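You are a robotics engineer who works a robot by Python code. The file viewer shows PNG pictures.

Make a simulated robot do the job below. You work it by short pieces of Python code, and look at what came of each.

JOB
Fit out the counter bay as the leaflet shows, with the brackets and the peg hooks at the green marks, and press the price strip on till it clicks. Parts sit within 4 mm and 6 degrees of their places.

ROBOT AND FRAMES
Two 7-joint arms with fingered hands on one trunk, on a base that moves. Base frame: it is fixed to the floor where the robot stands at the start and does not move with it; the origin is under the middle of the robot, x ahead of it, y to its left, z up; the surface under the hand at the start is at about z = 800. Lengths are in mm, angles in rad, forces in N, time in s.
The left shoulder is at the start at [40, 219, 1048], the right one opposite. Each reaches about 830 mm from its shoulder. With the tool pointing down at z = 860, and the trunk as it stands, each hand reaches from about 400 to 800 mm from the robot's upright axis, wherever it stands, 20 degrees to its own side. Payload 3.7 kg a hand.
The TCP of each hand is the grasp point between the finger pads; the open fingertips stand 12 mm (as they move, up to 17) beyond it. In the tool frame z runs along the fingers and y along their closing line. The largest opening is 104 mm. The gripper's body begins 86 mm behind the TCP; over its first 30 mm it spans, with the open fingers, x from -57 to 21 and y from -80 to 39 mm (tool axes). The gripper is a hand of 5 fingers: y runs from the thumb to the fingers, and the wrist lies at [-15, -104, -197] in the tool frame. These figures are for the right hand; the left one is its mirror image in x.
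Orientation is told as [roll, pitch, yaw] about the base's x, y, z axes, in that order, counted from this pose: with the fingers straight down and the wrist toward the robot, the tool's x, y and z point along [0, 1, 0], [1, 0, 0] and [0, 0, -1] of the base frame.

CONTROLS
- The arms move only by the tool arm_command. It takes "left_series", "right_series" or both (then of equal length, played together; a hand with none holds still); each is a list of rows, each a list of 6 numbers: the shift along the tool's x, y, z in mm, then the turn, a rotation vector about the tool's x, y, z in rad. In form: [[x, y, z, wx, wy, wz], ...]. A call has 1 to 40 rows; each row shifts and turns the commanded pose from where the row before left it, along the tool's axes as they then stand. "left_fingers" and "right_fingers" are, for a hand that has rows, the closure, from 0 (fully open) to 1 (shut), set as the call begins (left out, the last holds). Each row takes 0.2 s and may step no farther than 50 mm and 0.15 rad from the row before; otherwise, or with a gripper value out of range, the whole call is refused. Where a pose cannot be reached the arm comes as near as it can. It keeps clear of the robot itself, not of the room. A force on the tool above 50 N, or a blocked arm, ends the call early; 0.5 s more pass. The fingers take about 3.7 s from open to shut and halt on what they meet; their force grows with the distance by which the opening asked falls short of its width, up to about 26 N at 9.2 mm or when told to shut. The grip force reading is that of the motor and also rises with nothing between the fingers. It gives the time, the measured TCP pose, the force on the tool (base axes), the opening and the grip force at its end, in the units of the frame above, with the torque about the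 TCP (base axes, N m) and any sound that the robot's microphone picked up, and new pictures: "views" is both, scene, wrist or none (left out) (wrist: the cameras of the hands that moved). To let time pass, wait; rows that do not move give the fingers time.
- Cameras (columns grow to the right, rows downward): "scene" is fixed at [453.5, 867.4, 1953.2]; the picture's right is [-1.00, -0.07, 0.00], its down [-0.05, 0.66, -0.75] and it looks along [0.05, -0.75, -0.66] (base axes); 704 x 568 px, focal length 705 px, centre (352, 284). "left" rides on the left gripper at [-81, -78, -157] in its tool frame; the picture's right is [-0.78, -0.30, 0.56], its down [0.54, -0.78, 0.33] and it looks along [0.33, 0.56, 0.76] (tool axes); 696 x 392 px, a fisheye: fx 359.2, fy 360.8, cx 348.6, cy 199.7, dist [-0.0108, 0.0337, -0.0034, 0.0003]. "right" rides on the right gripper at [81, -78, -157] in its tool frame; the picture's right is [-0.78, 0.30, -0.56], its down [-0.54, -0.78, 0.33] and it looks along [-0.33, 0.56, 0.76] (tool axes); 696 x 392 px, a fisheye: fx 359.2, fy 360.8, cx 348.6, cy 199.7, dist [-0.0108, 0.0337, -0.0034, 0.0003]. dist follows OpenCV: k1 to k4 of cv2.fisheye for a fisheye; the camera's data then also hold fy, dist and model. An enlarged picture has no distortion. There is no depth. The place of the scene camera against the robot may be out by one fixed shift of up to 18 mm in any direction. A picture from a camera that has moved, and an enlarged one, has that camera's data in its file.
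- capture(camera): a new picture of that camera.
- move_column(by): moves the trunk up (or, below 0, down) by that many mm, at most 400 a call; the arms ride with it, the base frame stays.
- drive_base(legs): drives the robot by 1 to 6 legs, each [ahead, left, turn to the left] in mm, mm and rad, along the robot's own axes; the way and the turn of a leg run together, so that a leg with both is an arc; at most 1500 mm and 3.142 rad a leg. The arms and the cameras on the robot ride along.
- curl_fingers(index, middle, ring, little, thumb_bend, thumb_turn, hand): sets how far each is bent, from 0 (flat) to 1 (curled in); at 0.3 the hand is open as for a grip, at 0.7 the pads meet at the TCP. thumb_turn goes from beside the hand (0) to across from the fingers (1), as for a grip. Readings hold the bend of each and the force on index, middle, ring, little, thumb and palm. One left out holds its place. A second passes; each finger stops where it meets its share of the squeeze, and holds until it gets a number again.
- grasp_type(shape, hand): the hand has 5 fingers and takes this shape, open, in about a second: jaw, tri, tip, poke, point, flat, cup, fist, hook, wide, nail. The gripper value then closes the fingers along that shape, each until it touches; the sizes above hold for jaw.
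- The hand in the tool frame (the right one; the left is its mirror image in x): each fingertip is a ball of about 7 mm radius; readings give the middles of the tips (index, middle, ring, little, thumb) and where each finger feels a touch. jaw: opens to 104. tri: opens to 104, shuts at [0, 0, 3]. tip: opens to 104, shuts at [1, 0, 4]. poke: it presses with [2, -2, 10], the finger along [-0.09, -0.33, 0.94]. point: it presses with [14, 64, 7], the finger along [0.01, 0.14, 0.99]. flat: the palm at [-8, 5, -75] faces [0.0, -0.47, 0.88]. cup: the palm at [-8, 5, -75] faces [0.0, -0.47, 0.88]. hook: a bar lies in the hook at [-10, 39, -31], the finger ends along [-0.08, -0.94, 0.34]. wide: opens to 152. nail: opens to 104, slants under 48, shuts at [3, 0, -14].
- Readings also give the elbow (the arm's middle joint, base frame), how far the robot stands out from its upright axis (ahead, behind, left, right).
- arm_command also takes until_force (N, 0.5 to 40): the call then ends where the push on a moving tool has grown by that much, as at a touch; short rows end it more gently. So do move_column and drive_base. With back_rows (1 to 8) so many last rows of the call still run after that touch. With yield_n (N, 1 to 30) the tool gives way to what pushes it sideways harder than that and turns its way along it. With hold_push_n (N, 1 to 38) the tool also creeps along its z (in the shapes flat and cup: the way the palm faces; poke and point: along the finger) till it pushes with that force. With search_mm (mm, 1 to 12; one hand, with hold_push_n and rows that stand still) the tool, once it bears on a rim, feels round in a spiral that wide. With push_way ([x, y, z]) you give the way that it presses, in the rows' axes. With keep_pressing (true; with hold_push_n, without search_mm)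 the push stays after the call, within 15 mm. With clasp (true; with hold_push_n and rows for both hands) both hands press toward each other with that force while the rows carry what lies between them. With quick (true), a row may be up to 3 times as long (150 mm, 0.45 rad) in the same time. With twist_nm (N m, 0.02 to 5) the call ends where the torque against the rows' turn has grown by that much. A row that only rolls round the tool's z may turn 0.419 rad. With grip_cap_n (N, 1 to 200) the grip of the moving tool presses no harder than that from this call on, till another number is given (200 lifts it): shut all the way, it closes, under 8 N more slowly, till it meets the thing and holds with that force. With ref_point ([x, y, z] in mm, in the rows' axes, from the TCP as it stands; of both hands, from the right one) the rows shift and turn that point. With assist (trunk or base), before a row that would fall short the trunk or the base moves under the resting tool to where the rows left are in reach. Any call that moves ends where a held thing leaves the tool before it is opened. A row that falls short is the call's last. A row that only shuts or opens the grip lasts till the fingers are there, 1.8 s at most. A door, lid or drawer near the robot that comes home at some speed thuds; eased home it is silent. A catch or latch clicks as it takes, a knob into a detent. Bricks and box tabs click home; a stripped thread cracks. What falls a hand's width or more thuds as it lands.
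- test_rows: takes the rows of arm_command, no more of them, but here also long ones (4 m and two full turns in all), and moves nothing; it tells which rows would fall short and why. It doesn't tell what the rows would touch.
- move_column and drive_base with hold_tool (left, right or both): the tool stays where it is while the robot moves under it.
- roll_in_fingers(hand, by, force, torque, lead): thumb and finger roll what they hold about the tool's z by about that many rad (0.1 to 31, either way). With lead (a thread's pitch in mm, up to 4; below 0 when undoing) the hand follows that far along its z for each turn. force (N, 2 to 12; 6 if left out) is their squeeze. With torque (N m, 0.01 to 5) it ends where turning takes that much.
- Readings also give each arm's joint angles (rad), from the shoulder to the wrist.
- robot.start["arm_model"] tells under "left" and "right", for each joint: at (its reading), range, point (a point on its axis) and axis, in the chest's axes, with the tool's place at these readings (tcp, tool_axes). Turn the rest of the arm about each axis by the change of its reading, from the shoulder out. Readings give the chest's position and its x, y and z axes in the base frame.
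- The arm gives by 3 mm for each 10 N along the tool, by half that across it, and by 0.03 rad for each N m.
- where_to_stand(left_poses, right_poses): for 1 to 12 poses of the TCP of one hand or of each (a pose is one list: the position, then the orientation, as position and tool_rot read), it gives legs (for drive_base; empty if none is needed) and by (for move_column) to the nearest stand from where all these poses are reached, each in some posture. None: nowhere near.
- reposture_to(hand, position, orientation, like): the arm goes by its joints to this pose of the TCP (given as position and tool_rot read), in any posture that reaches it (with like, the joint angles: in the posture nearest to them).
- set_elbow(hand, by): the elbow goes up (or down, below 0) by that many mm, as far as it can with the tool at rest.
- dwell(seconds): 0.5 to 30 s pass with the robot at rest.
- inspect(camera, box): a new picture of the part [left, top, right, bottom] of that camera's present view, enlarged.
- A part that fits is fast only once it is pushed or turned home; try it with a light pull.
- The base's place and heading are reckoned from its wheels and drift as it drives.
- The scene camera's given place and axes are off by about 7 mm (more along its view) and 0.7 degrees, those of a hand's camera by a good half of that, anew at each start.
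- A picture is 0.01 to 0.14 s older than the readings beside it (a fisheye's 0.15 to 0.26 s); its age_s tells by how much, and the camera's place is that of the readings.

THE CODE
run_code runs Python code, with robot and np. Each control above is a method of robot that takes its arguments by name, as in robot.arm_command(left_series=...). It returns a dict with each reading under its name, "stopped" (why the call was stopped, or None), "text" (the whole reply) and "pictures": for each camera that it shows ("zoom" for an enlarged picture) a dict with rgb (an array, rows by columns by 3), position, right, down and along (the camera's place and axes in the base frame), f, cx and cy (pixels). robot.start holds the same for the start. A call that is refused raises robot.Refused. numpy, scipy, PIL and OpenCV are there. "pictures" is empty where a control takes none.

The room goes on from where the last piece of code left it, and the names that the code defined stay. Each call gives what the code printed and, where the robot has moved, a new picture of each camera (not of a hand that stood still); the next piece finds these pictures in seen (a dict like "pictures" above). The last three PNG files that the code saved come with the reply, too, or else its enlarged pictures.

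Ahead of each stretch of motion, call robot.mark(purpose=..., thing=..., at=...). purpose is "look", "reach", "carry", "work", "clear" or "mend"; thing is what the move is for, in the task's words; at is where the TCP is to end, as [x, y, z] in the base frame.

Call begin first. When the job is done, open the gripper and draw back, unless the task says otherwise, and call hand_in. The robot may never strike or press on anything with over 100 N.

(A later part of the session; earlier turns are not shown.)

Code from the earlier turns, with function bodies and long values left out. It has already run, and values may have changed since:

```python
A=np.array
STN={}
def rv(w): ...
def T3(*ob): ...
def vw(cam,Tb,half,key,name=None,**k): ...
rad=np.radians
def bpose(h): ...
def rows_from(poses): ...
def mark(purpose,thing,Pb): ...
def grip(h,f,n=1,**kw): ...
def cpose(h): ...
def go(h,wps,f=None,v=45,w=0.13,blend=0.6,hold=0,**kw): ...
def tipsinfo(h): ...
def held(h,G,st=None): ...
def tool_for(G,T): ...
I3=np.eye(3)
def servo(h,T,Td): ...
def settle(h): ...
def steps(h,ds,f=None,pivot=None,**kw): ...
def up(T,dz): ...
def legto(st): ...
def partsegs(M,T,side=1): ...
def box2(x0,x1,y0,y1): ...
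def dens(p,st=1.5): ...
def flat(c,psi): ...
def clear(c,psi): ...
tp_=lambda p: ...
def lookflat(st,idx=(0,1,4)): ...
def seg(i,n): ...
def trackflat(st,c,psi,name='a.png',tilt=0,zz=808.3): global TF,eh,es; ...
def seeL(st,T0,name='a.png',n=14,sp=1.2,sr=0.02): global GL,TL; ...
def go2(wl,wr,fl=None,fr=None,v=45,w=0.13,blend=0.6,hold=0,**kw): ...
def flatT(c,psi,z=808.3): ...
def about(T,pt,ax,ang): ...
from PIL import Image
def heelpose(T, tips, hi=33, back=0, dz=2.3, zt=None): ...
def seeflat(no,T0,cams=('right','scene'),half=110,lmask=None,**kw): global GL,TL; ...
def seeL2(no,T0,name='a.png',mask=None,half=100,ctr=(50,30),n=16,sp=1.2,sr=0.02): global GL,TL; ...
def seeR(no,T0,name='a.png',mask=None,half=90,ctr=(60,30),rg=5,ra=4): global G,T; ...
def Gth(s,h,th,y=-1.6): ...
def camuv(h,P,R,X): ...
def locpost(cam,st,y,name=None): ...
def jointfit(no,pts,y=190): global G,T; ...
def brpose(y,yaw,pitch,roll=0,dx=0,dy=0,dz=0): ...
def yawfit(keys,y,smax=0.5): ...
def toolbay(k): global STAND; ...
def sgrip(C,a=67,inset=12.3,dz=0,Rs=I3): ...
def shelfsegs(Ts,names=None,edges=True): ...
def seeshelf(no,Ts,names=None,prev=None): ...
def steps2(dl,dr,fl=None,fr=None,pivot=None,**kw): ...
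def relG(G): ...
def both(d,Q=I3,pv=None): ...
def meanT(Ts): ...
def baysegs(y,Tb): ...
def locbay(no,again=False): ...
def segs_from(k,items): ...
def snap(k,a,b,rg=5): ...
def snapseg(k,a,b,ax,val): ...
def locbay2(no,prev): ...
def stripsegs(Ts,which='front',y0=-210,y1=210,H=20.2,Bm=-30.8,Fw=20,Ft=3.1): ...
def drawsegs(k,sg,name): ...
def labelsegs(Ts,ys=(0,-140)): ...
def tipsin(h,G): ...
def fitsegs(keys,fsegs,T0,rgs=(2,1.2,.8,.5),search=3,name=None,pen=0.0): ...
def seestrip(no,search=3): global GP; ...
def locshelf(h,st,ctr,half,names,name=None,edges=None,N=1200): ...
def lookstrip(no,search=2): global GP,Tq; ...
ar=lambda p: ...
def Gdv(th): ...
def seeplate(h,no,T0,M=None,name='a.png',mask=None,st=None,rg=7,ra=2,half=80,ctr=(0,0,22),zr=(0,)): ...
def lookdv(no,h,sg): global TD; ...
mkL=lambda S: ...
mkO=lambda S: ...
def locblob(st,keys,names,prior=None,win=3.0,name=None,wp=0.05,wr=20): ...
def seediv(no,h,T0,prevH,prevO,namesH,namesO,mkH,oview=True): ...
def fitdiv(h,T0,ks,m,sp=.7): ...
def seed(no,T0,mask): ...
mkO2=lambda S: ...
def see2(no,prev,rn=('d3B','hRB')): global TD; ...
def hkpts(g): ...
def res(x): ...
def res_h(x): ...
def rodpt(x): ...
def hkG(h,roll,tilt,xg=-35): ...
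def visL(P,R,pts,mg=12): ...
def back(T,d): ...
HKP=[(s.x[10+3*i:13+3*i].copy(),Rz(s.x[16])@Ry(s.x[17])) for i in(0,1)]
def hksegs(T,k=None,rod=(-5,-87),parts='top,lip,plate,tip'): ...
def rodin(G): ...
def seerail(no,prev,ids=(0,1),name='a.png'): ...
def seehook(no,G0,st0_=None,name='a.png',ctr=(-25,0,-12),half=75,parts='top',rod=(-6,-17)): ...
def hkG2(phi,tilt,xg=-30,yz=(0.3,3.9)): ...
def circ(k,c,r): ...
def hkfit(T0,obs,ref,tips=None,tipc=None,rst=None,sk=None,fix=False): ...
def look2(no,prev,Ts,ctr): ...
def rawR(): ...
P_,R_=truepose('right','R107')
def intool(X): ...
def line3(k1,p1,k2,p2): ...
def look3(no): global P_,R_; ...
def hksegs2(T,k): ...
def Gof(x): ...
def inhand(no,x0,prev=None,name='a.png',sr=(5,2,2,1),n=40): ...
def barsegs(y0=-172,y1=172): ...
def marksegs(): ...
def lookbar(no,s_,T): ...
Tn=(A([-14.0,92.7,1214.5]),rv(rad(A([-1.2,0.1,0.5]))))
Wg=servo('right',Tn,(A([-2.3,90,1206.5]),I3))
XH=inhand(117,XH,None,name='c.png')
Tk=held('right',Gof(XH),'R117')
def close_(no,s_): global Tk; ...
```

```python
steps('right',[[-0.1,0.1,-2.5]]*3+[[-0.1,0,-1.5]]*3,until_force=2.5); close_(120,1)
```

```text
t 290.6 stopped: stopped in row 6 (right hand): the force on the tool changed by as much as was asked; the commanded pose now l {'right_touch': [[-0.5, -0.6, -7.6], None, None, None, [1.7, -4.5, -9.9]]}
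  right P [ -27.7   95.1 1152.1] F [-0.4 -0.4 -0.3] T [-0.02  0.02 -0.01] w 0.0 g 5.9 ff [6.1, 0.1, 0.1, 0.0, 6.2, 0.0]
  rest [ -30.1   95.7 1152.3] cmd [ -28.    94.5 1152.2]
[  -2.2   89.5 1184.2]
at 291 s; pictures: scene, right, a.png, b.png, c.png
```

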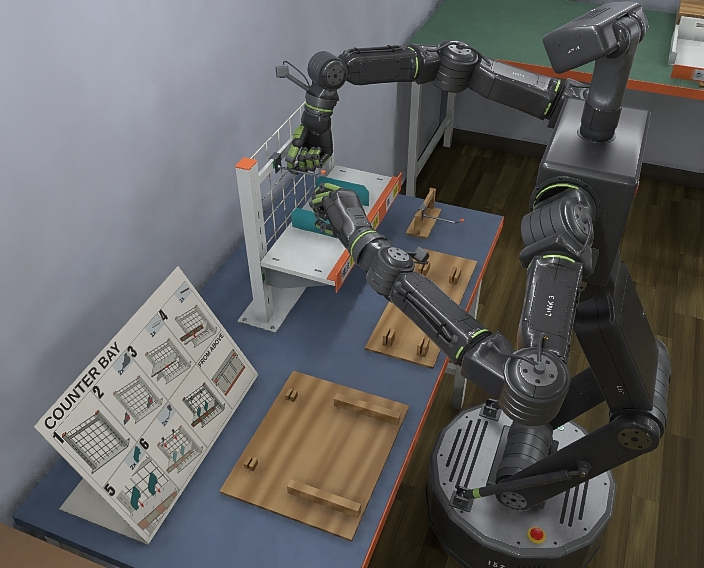

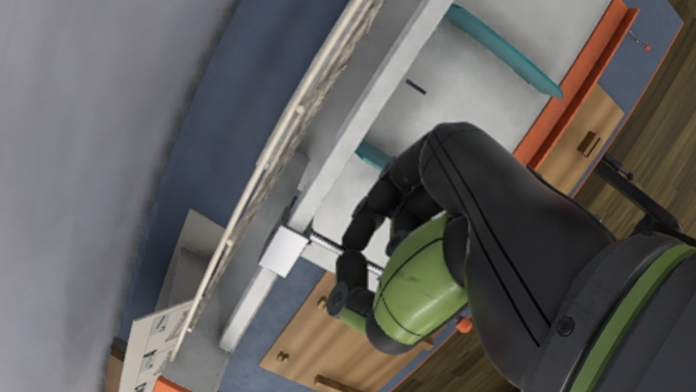

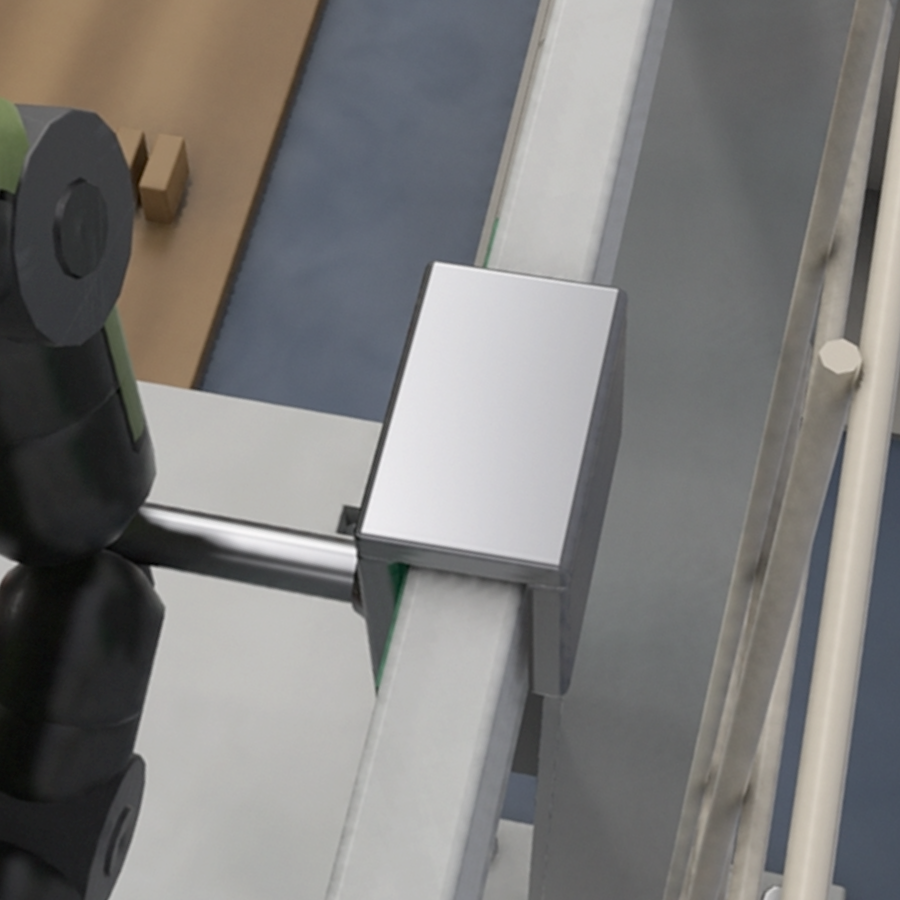

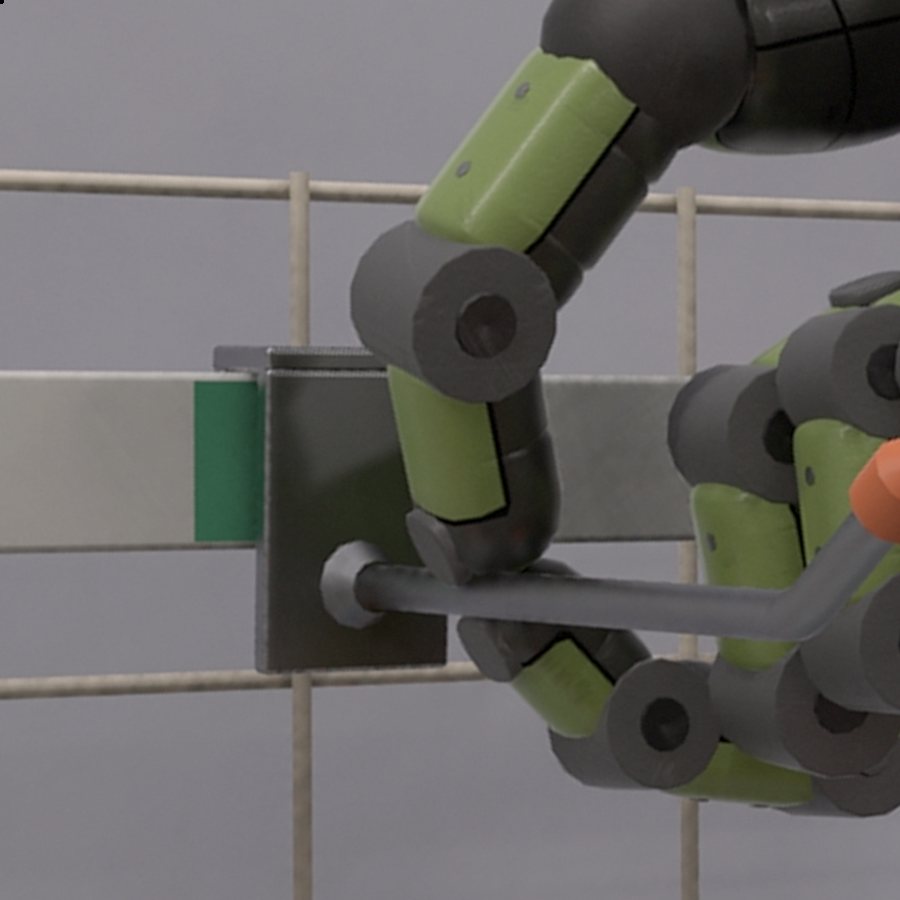

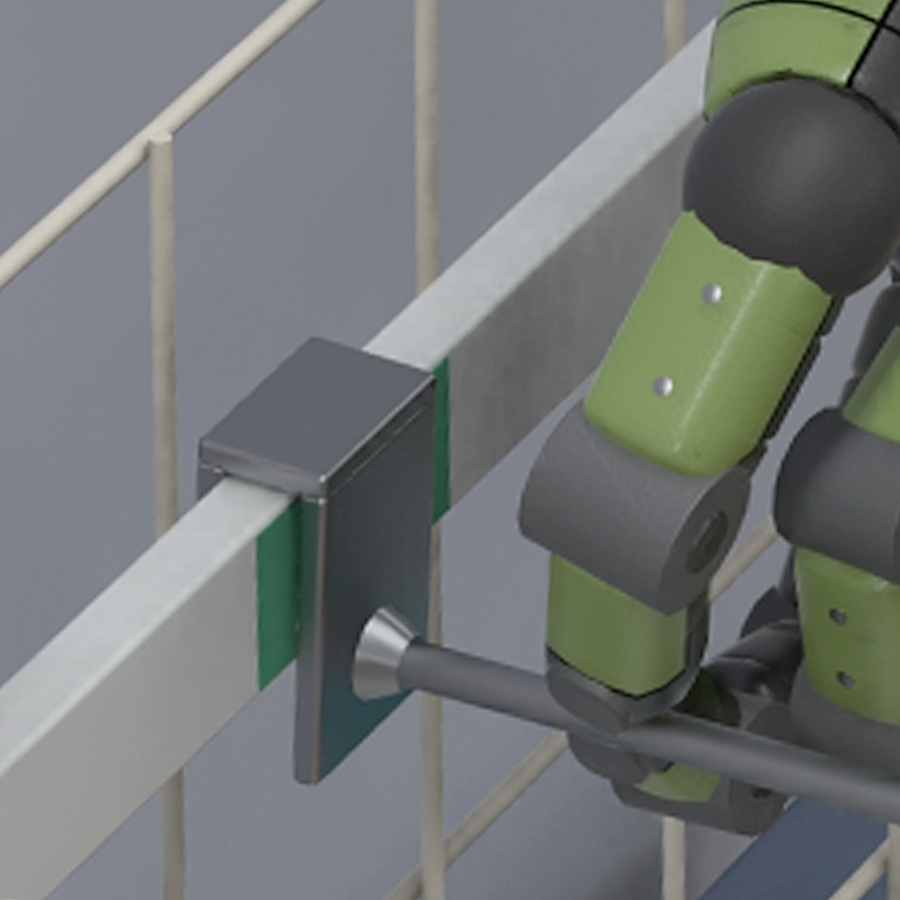

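```python
Cr=cpose('right'); GK=hkG2(60,7,-30,(0,8)); a=tool_for(GK,HKP[0]); Wh=(a[0]+[0.5,0.8,1.0],a[1])
mark('clear','peg hook',back(Cr,22)[0]); grip('right',0.86); go('right',[back(Cr,22)],v=8)
vw('left',[-10,90,1175],60,'L121_bar','c.png',N=900)
pr=[(A([-75,20,1185.]),Cr[1]),(A([-160,-140,1172.]),a[1]),(A([-255,-295,1060.]),a[1]),(Wh[0]+[-2,-14,14],a[1]),Wh]
r=robot.test_rows(right_series=rows_from([bpose('right')]+pr)); print(r['text'],Wh[0])
```

```text
t 291.9 stopped:  
  right P [ -27.6   95.  1152.5] F [ 0.  -0.1  0. ] T [ 0.    0.   -0.03] w 14.3 g 0.1 ff [0.0, 0.0, 0.0, 0.0, 0.0, 0.0]
t 293.4 stopped:  
  right P [ -31.2   77.8 1166.3] F [ 0.9 -0.  -0.8] T [-0.01 -0.    0.01] w 13.9 g 0.1 ff [0.0, 0.0, 0.0, 0.0, 0.0, 0.0]
  rows 5 rest [ -31.3   77.  1165.3] err [0.5 0.4 1. ] [-5. -7.  5.]
every row is in reach
right fingertips at the last pose, as now bent (base frame): [[338.0, -706.0, 845.0], [317.0, -720.0, 877.0], [299.0, -717.0, 882.0], [287.0, -718.0, 886.0], [340.0, -693.0, 871.0]] [-257.247 -285.257  850.953]
at 293 s; pictures: scene, right, c.png
```

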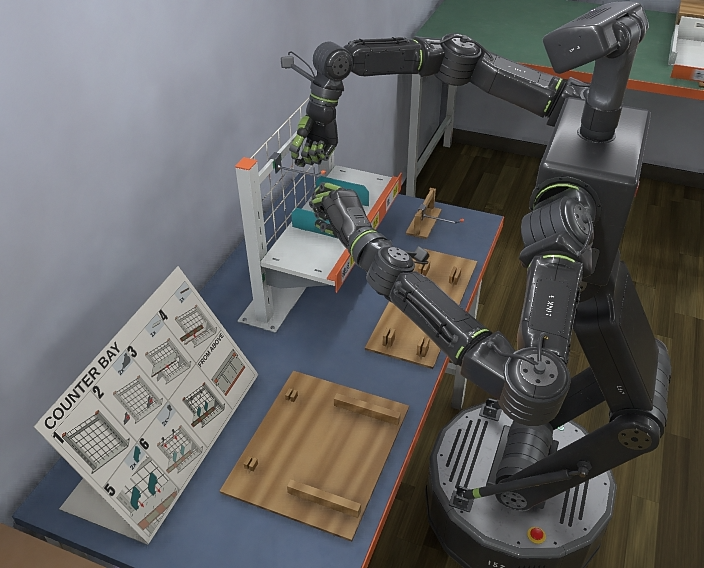

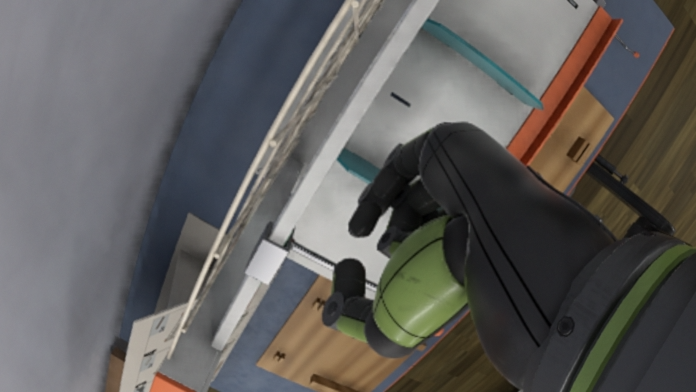

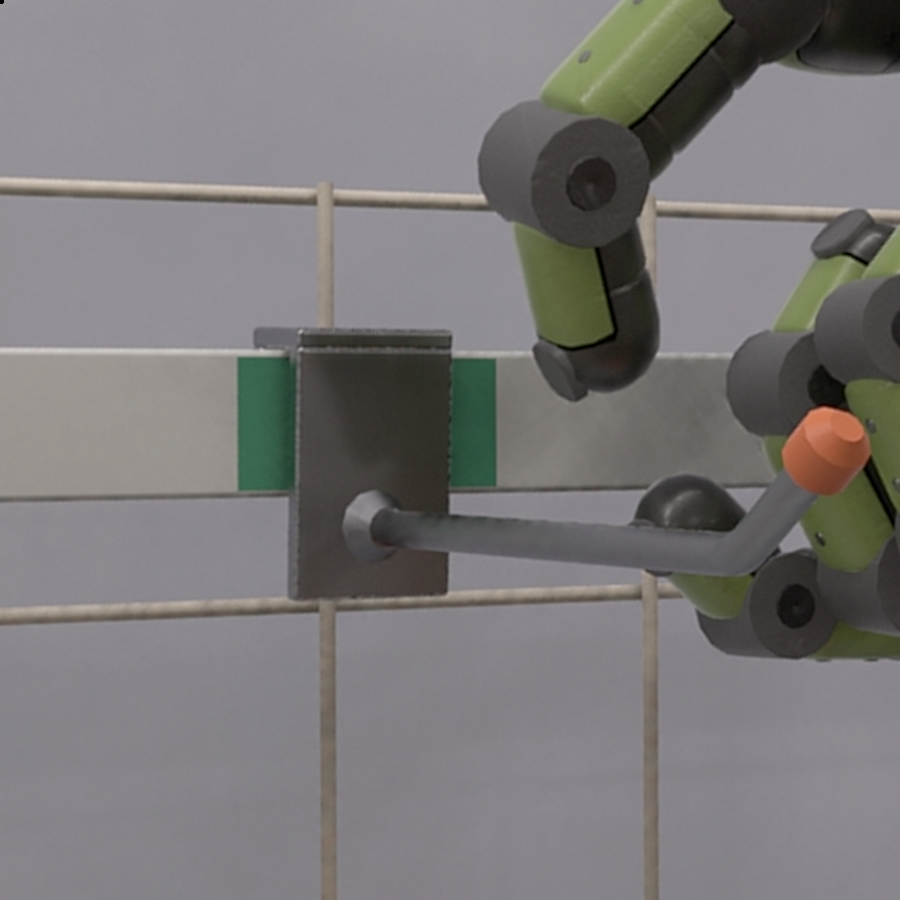

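```python
mark('reach','second peg hook',Wh[0]+Wh[1][:,2]*19); go('right',pr); tipsinfo('right'); look3(122)
```

```text
t 297.7 stopped:  
  right P [-255.1 -287.   852.3] F [-0.4 -0.3  1.1] T [-0.04  0.02  0.01] w 13.9 g 0.1 ff [0.0, 0.0, 0.0, 0.1, 0.0, 0.1]
  rows 17 rest [-256.5 -285.   850.9] err [ 0.8  0.3 -0.1] [-3. -1. -1.]
  tips [[2.7, 14.1, -13.4], [-8.2, -4.4, -48.1], [-24.6, -7.0, -54.7], [-35.7, -7.7, -62.6], [1.8, -14.7, -14.7]] bend [0.73, 0.93, 0.95, 0.96, 0.5, 1.0]
at 298 s; pictures: scene, right, a.png, b.png
```

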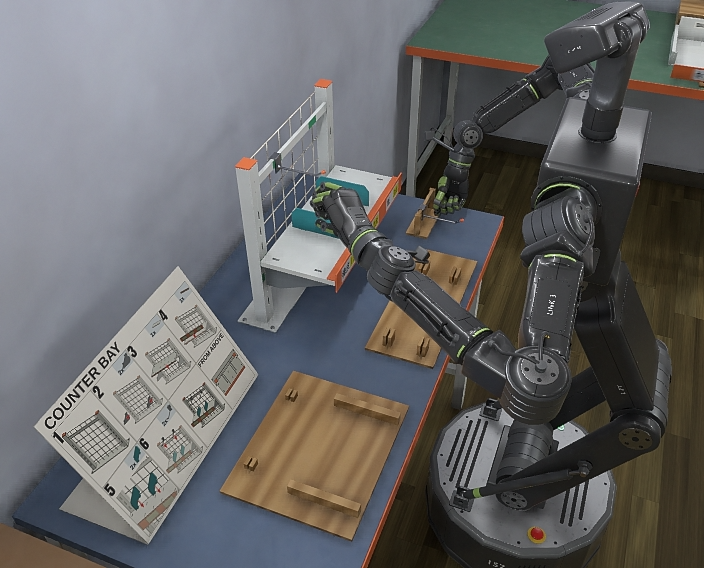

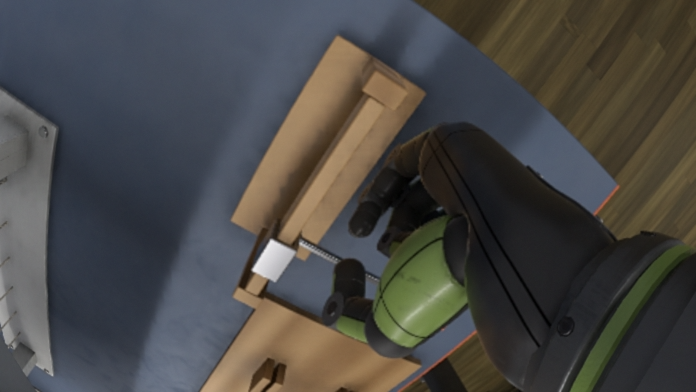

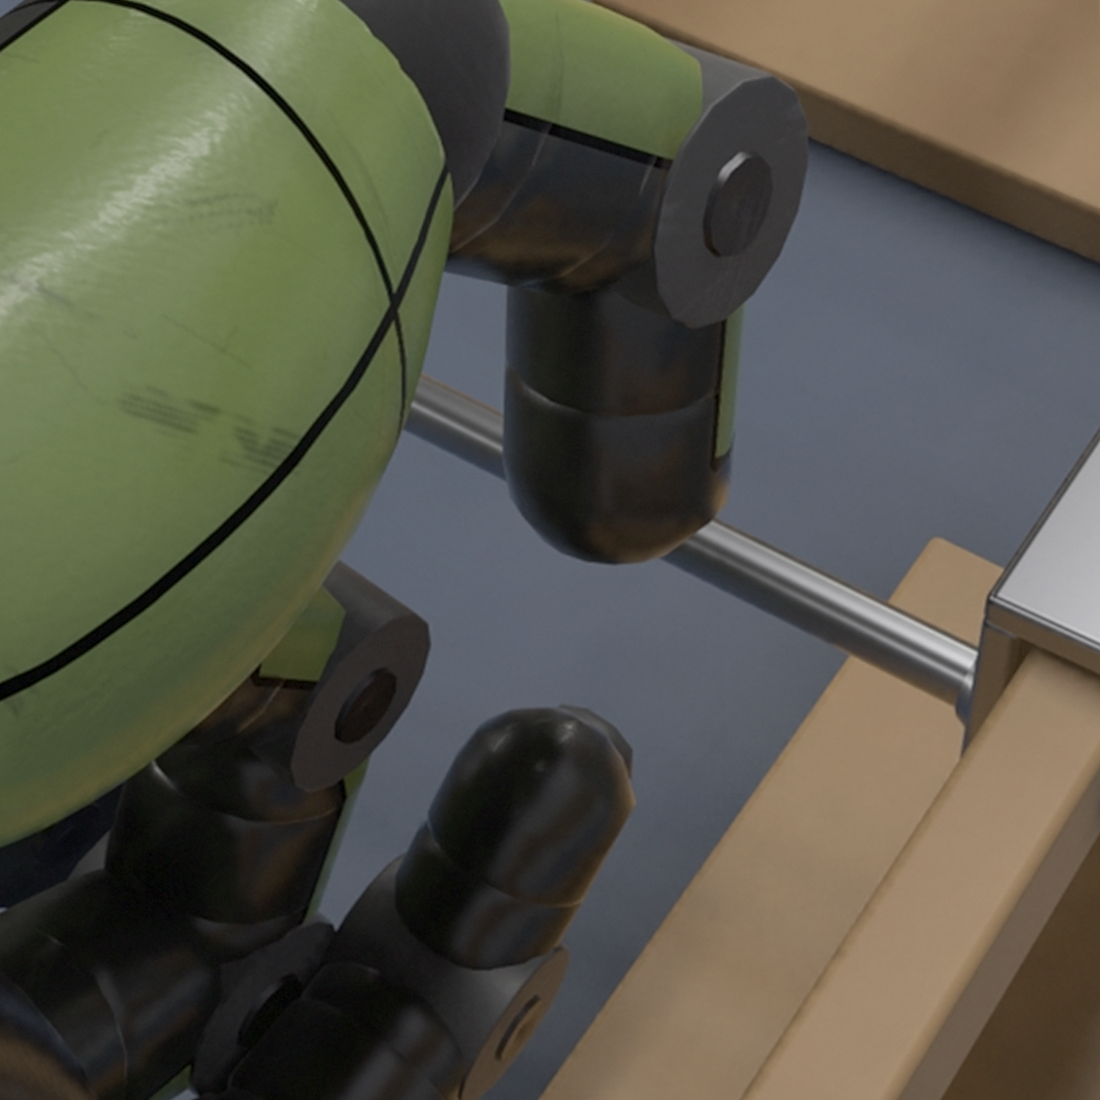

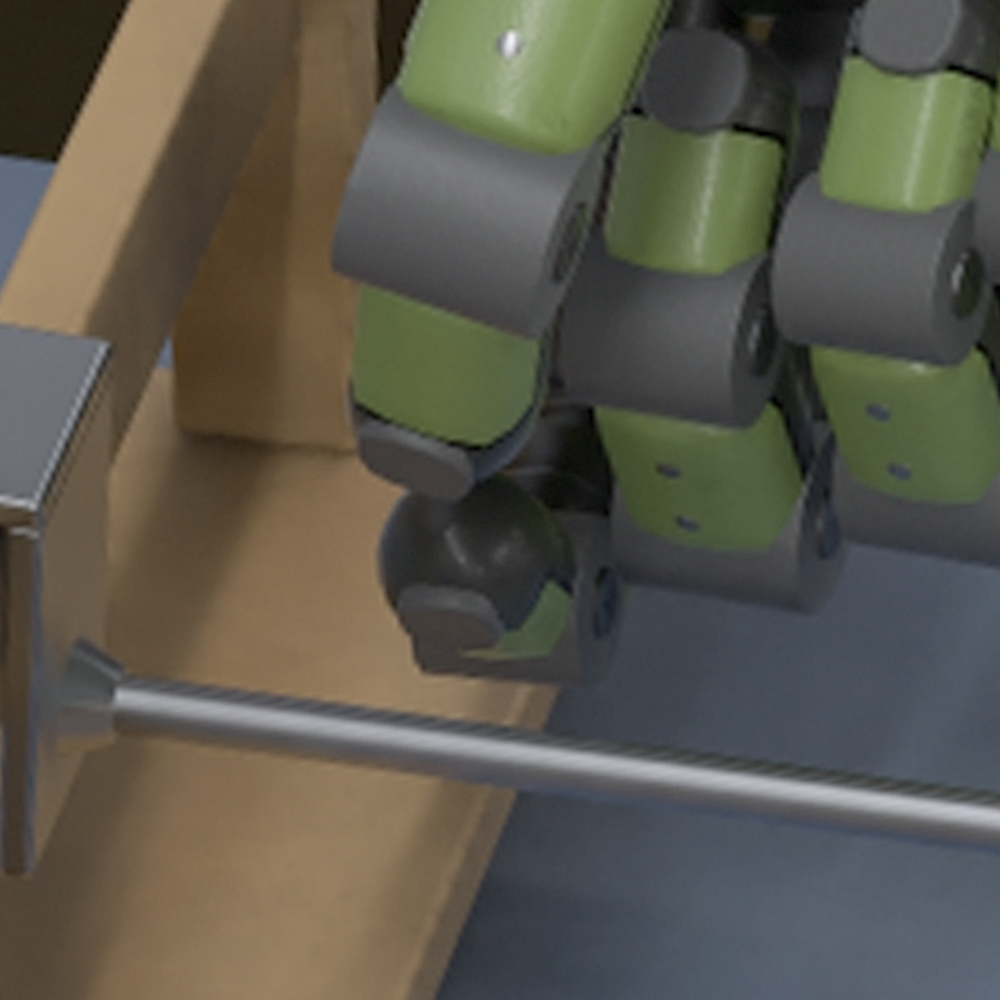

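```python
bs=[]
for n,u1,u2 in[('ball',(530,808),(468,560)),('thumb ball',(617,455),(448,395)),('nail mid',(607,718),(450,590))]:
    X_,e=T3(('R122_n',u1),('S122_n',u2)); print(n,intool(X_),np.round(e,1)); bs.append(intool(X_))
X_,d_=line3('R122_n',[(415,404),(965,675)],'S122_n',[(120,700),(990,822)]); print(intool(X_),(R_.T@d_).round(3),X_)
dt=intool(X_)-((bs[0]+bs[1])/2+[0,-1.0,3.6]); dt[0]=0; print(dt)
if abs(dt[1])<4 and 14<dt[2]<24:
    Cr=cpose('right'); mv=R_@dt; mv[0]=0.3; Wg=(Cr[0]+mv,Cr[1]); go('right',[Wg],v=7,until_force=3); look3(123)
```

```text
ball [  4.   15.2 -12.9] [0.8 0.8]
thumb ball [  2.5 -14.7 -13.9] [0.8 0.8]
nail mid [ 3.7  8.7 -6.9] [0.1 0.1]
[ 3.5  0.1 10.4] [ 0.992 -0.001  0.124] [-251.499 -277.519  846.509]
[ 0.    0.85 20.2 ]
t 299.2 stopped:  
  right P [-253.9 -268.   840.6] F [-0.2 -0.3  0.6] T [-0.    0.01  0.02] w 13.9 g 0.0 ff [0.0, 0.0, 0.0, 0.0, 0.0, 0.0]
  rows 5 rest [-255.9 -266.4  838.8] err [ 1.   2.  -1.3] [-4. -1. -0.]
at 299 s; pictures: scene, right, a.png, b.png
```

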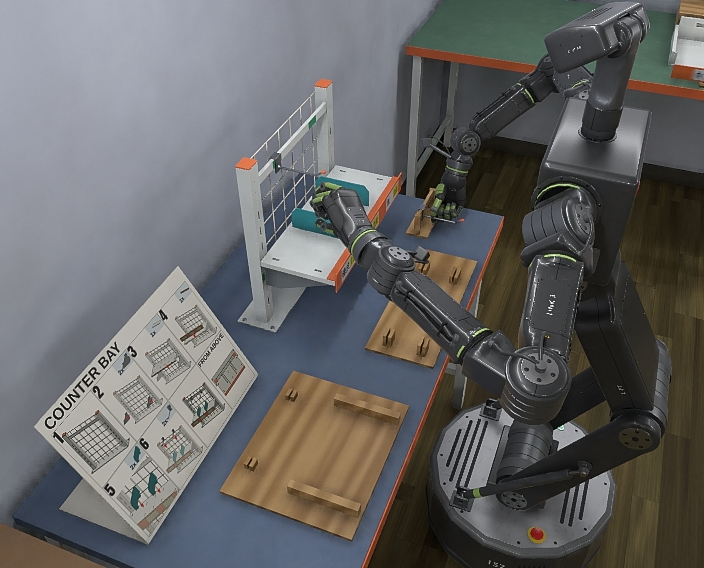

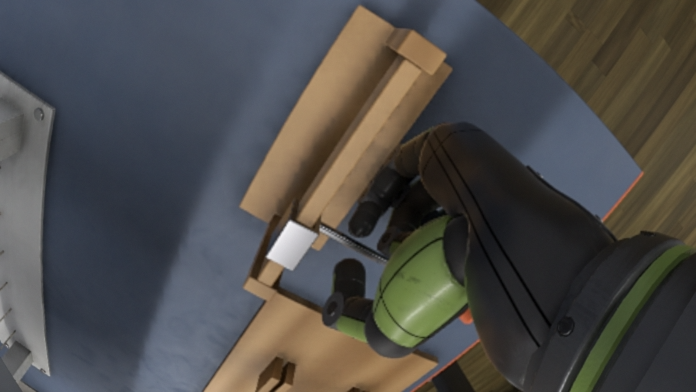

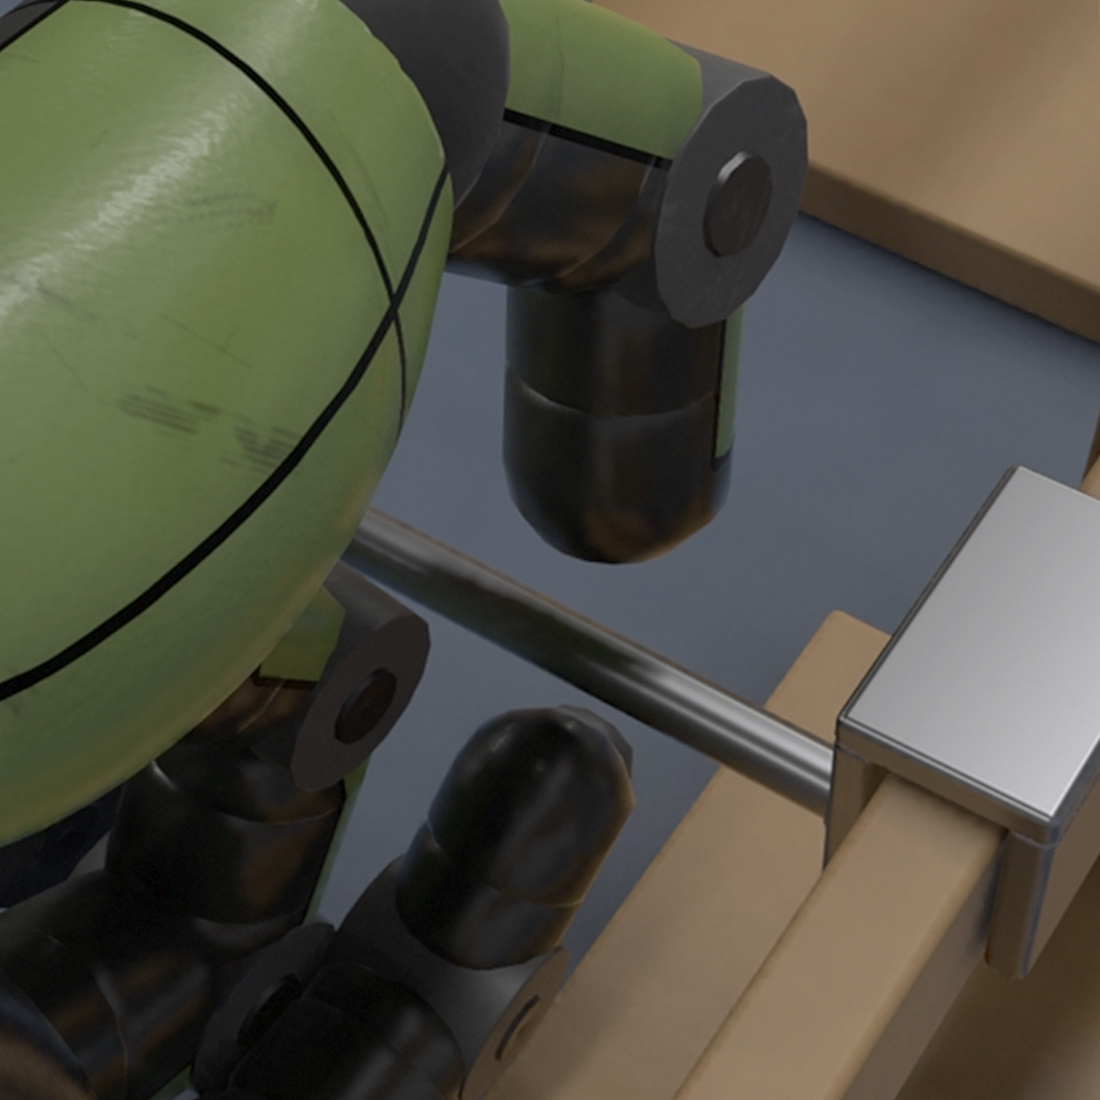

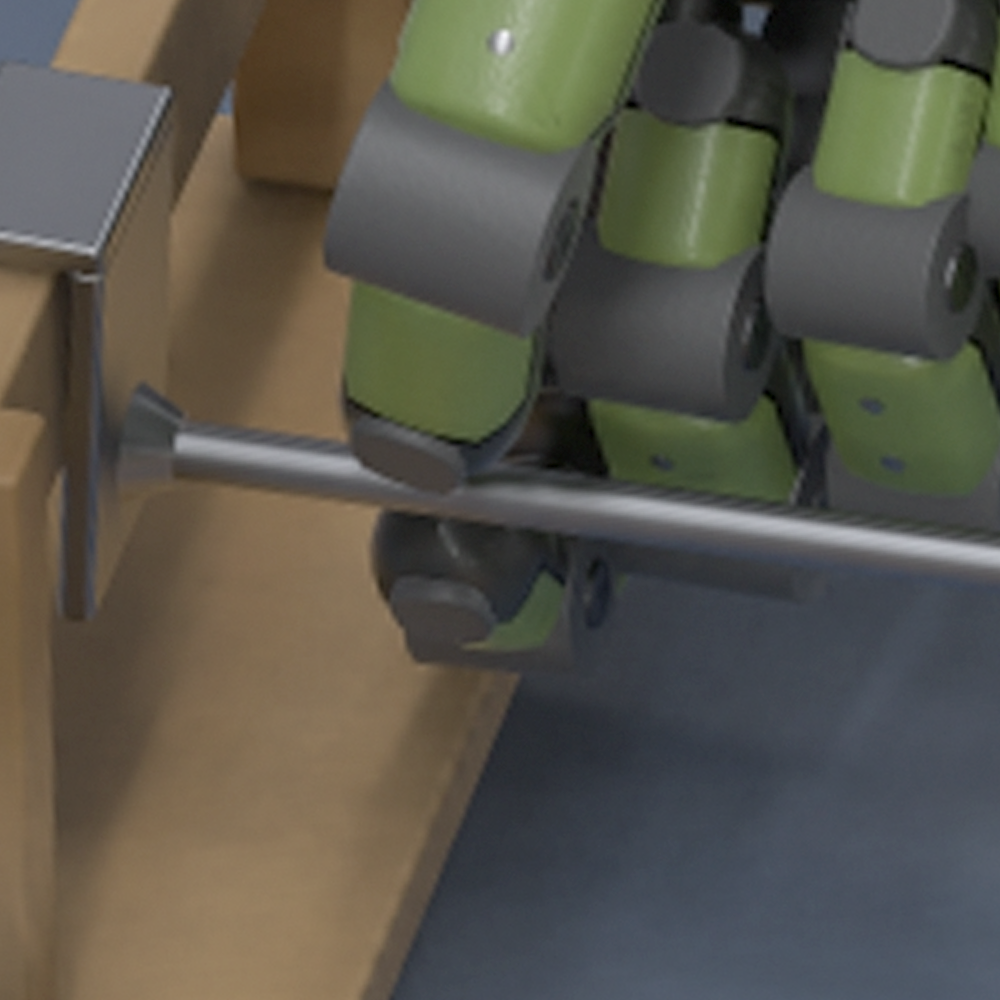

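```python
bs=[]
for n,u1,u2 in[('ball',(530,808),(461,550)),('thumb ball',(617,455),(441,390)),('nail mid',(607,718),(443,580))]:
    X_,e=T3(('R123_n',u1),('S123_n',u2)); print(n,intool(X_),np.round(e,1)); bs.append(intool(X_))
X_,d_=line3('R123_n',[(355,533),(830,782)],'S123_n',[(180,450),(990,560)]); print(intool(X_),(R_.T@d_).round(3),X_, intool(X_)-(bs[0]+bs[1])/2)
```

```text
ball [  4.5  14.8 -13.3] [1.1 1.1]
thumb ball [  2.9 -15.  -14.3] [1. 1.]
nail mid [ 4.2  8.4 -7.4] [0.1 0.1]
[  3.5   1.4 -12.7] [0.992 0.005 0.127] [-253.884 -279.318  844.883] [-0.2  1.5  1.1]
at 299 s; pictures: none, as the robot has not moved
```

```python
steps('right',[[0,-1.4,0],[0,-1.3,0]]); look3(124)
```

```text
t 300.0 stopped:  
  right P [-254.9 -270.8  841.4] F [-0.2  0.5 -0.9] T [-0.   -0.02  0.01] w 13.9 g 0.0 ff [0.1, 0.0, 0.1, 0.1, 0.0, 0.1]
  rest [-255.5 -270.   842.2] cmd [-256.9 -271.1  840.1]
at 300 s; pictures: scene, a.png, b.png
```

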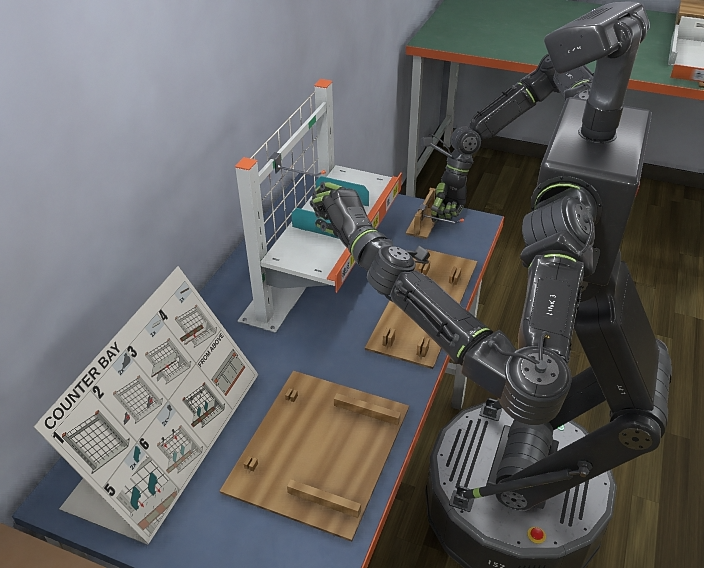

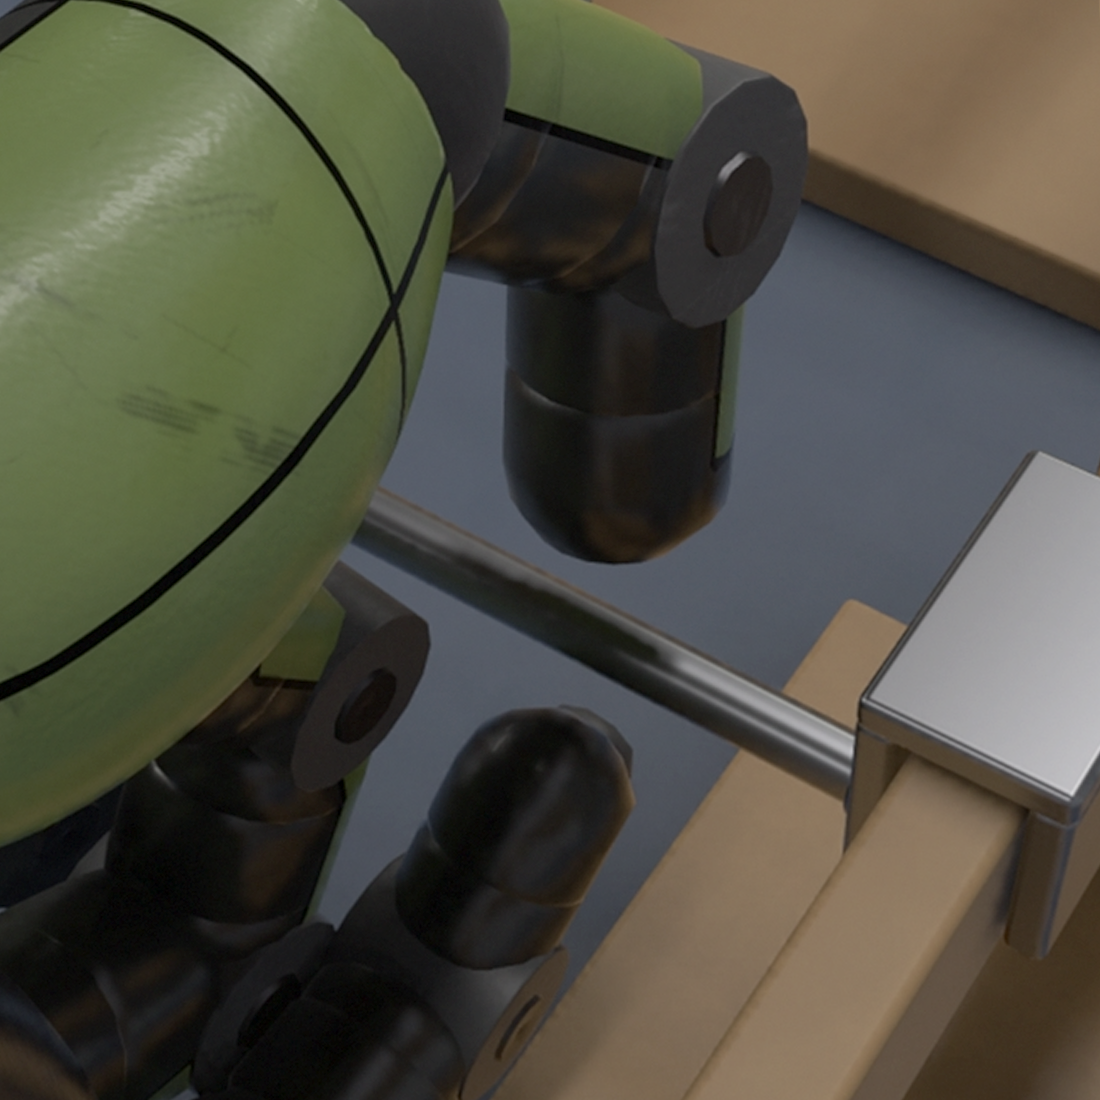

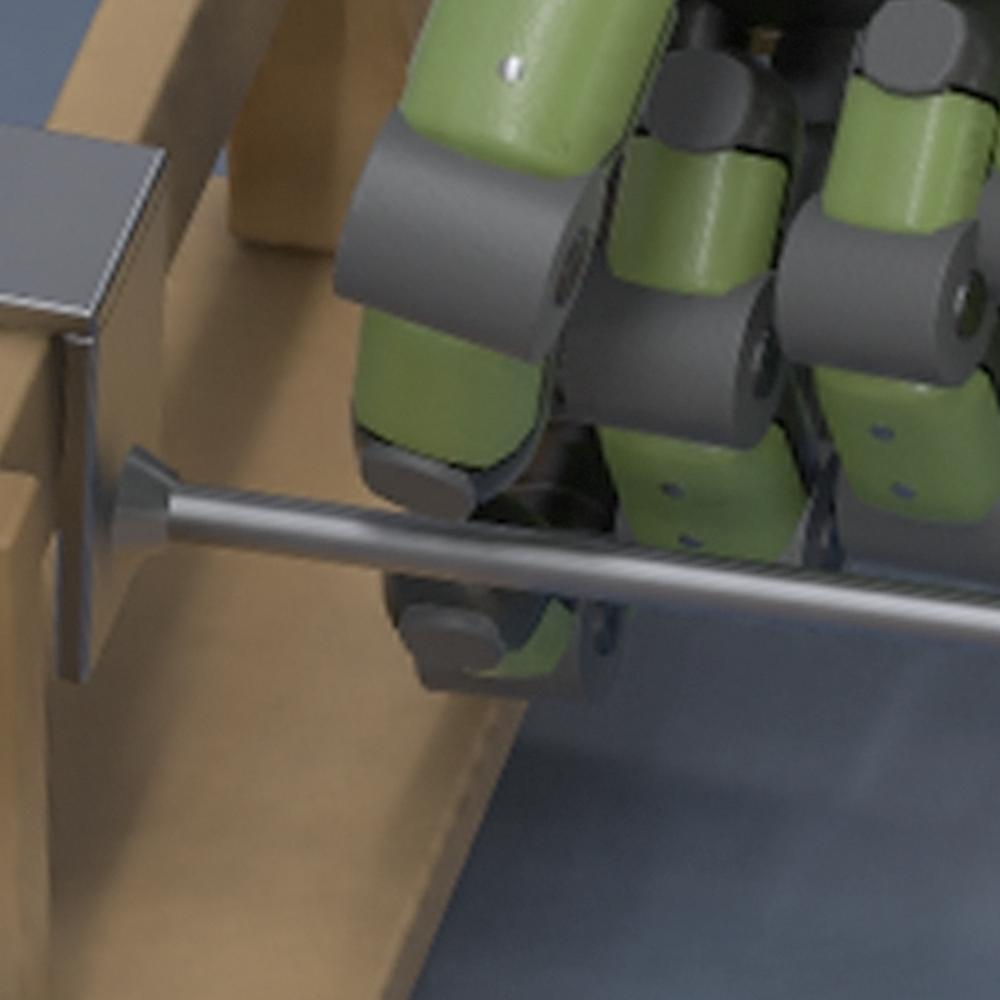

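```python
bs=[]
for n,u1,u2 in[('ball',(530,808),(470,577)),('thumb ball',(617,455),(450,417))]:
    X_,e=T3(('R124_n',u1),('S124_n',u2)); bs.append(intool(X_))
X_,d_=line3('R124_n',[(365,514),(850,767)],'S124_n',[(175,511),(990,621)]); e_=intool(X_)-(bs[0]+bs[1])/2; print(e_)
if 2<e_[2]<4.6 and abs(e_[1])<2.5:
    r=grip('right',1.0,grip_cap_n=6); tipsinfo('right'); look3(125)
```

```text
[0.85 1.4  4.4 ]
t 301.3 stopped:  
  right P [-255.  -270.8  841.4] F [0.2 0.1 0.1] T [ 0.02 -0.02 -0.01] w 0.0 g 0.1 ff [0.0, 0.0, 0.1, 0.0, 0.0, 0.0]
  tips [[4.0, 2.8, -15.5], [-7.7, -2.9, -51.1], [-25.1, -6.2, -59.0], [-35.7, -8.1, -64.4], [2.9, -9.5, -17.2]] bend [0.77, 0.96, 0.98, 0.99, 1.0, 1.0]
at 301 s; pictures: scene, right, a.png, b.png
```

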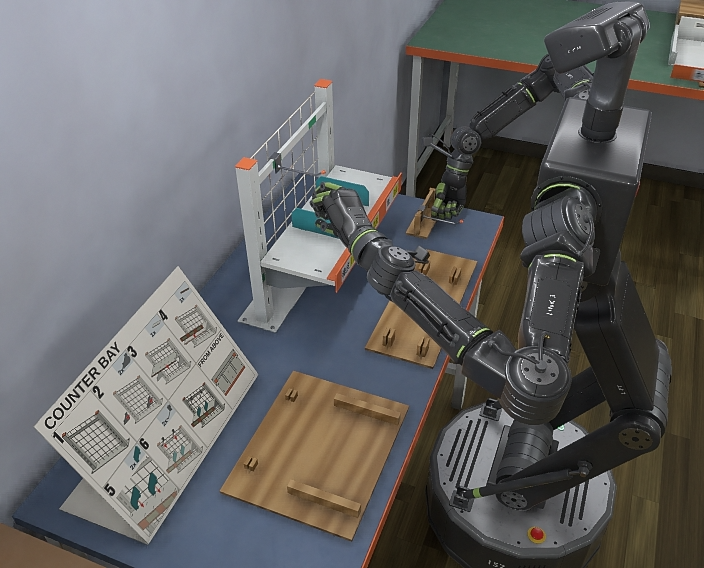

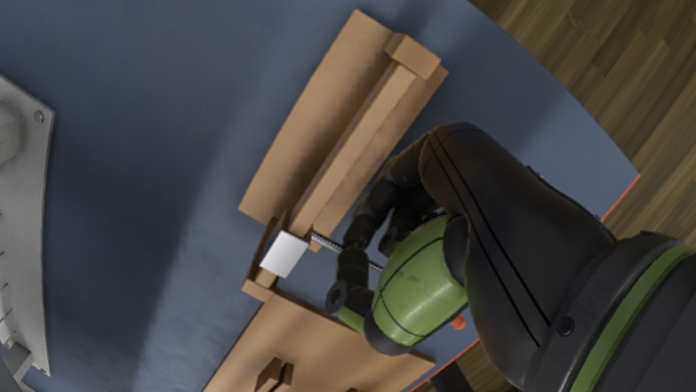

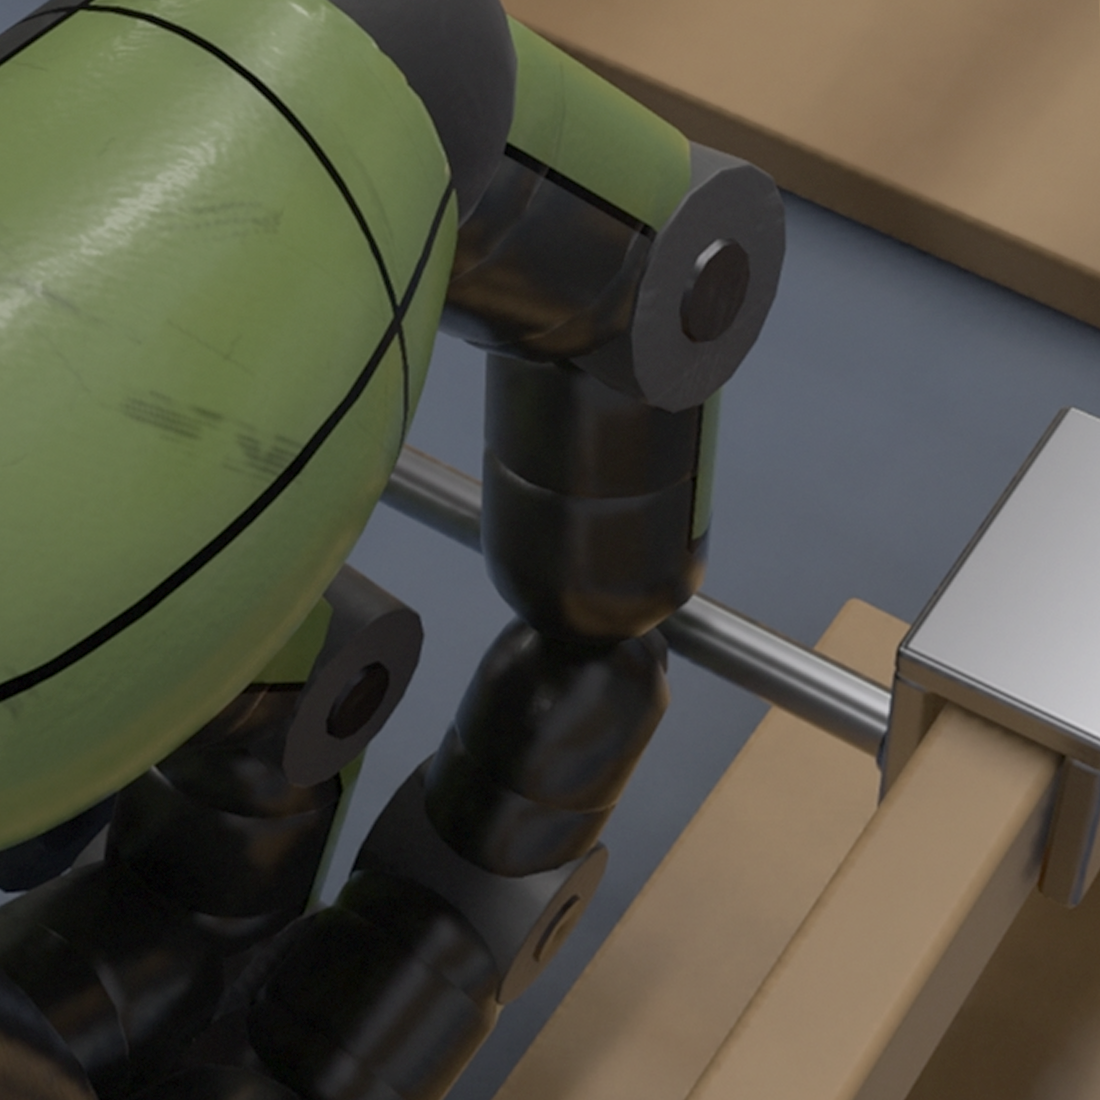

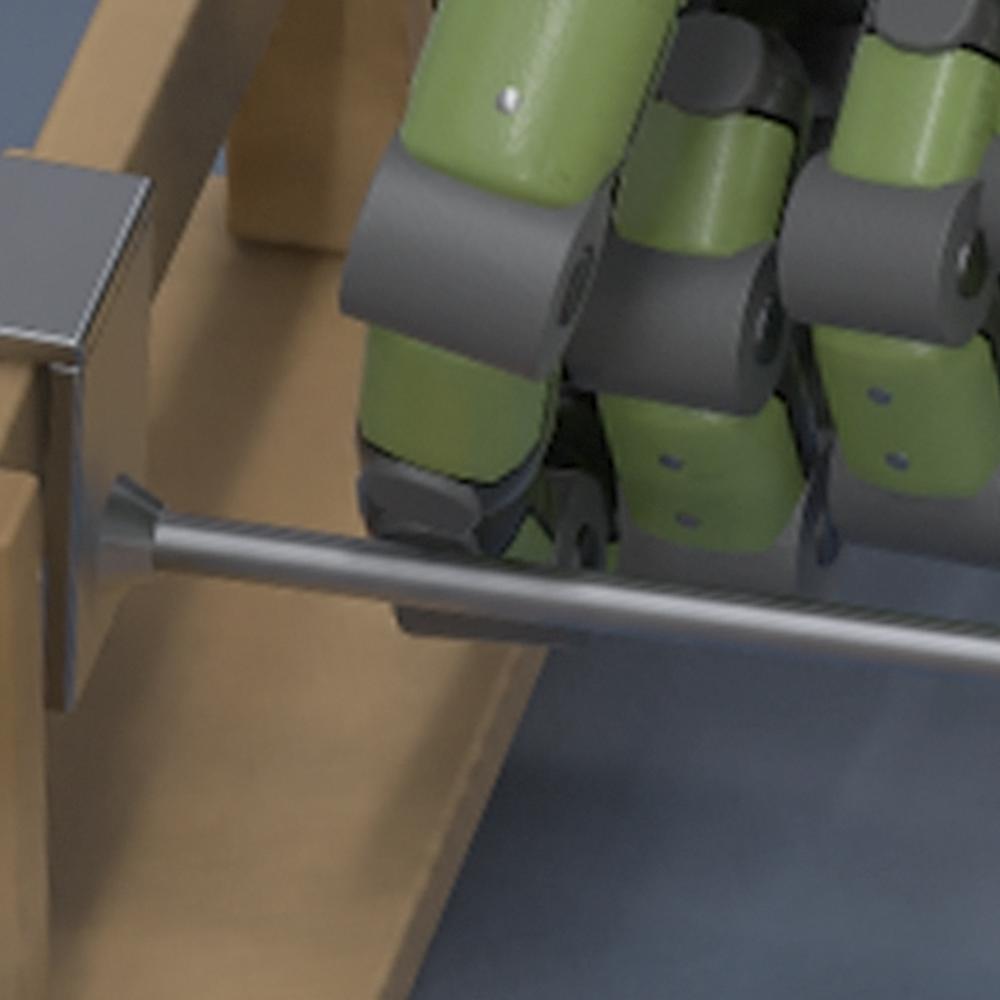

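```python
mark('mend','second peg hook',cpose('right')[0]+[0,3.9,-2.8])
grip('right',0.87); steps('right',[[0,1.3,-0.95]]*3); tipsinfo('right'); look3(126)
```

```text
t 302.1 stopped:  
  right P [-255.  -270.7  841.3] F [ 0.1 -0.3  0.5] T [ 0.    0.03 -0.01] w 13.9 g 0.0 ff [0.0, 0.0, 0.1, 0.1, 0.1, 0.0]
t 303.1 stopped:  
  right P [-255.8 -266.1  837. ] F [-0.8  0.6  0.1] T [ 0.01 -0.05 -0.02] w 13.9 g 0.0 ff [0.1, 0.0, 0.0, 0.0, 0.1, 0.0]
  rest [-255.9 -266.4  837. ] cmd [-256.9 -267.2  837.2]
  tips [[2.8, 14.3, -12.9], [-9.2, -3.6, -46.5], [-25.1, -7.1, -54.8], [-35.7, -8.3, -61.8], [2.6, -14.6, -14.8]] bend [0.73, 0.93, 0.95, 0.96, 0.5, 1.0]
at 303 s; pictures: scene, right, a.png, b.png
```

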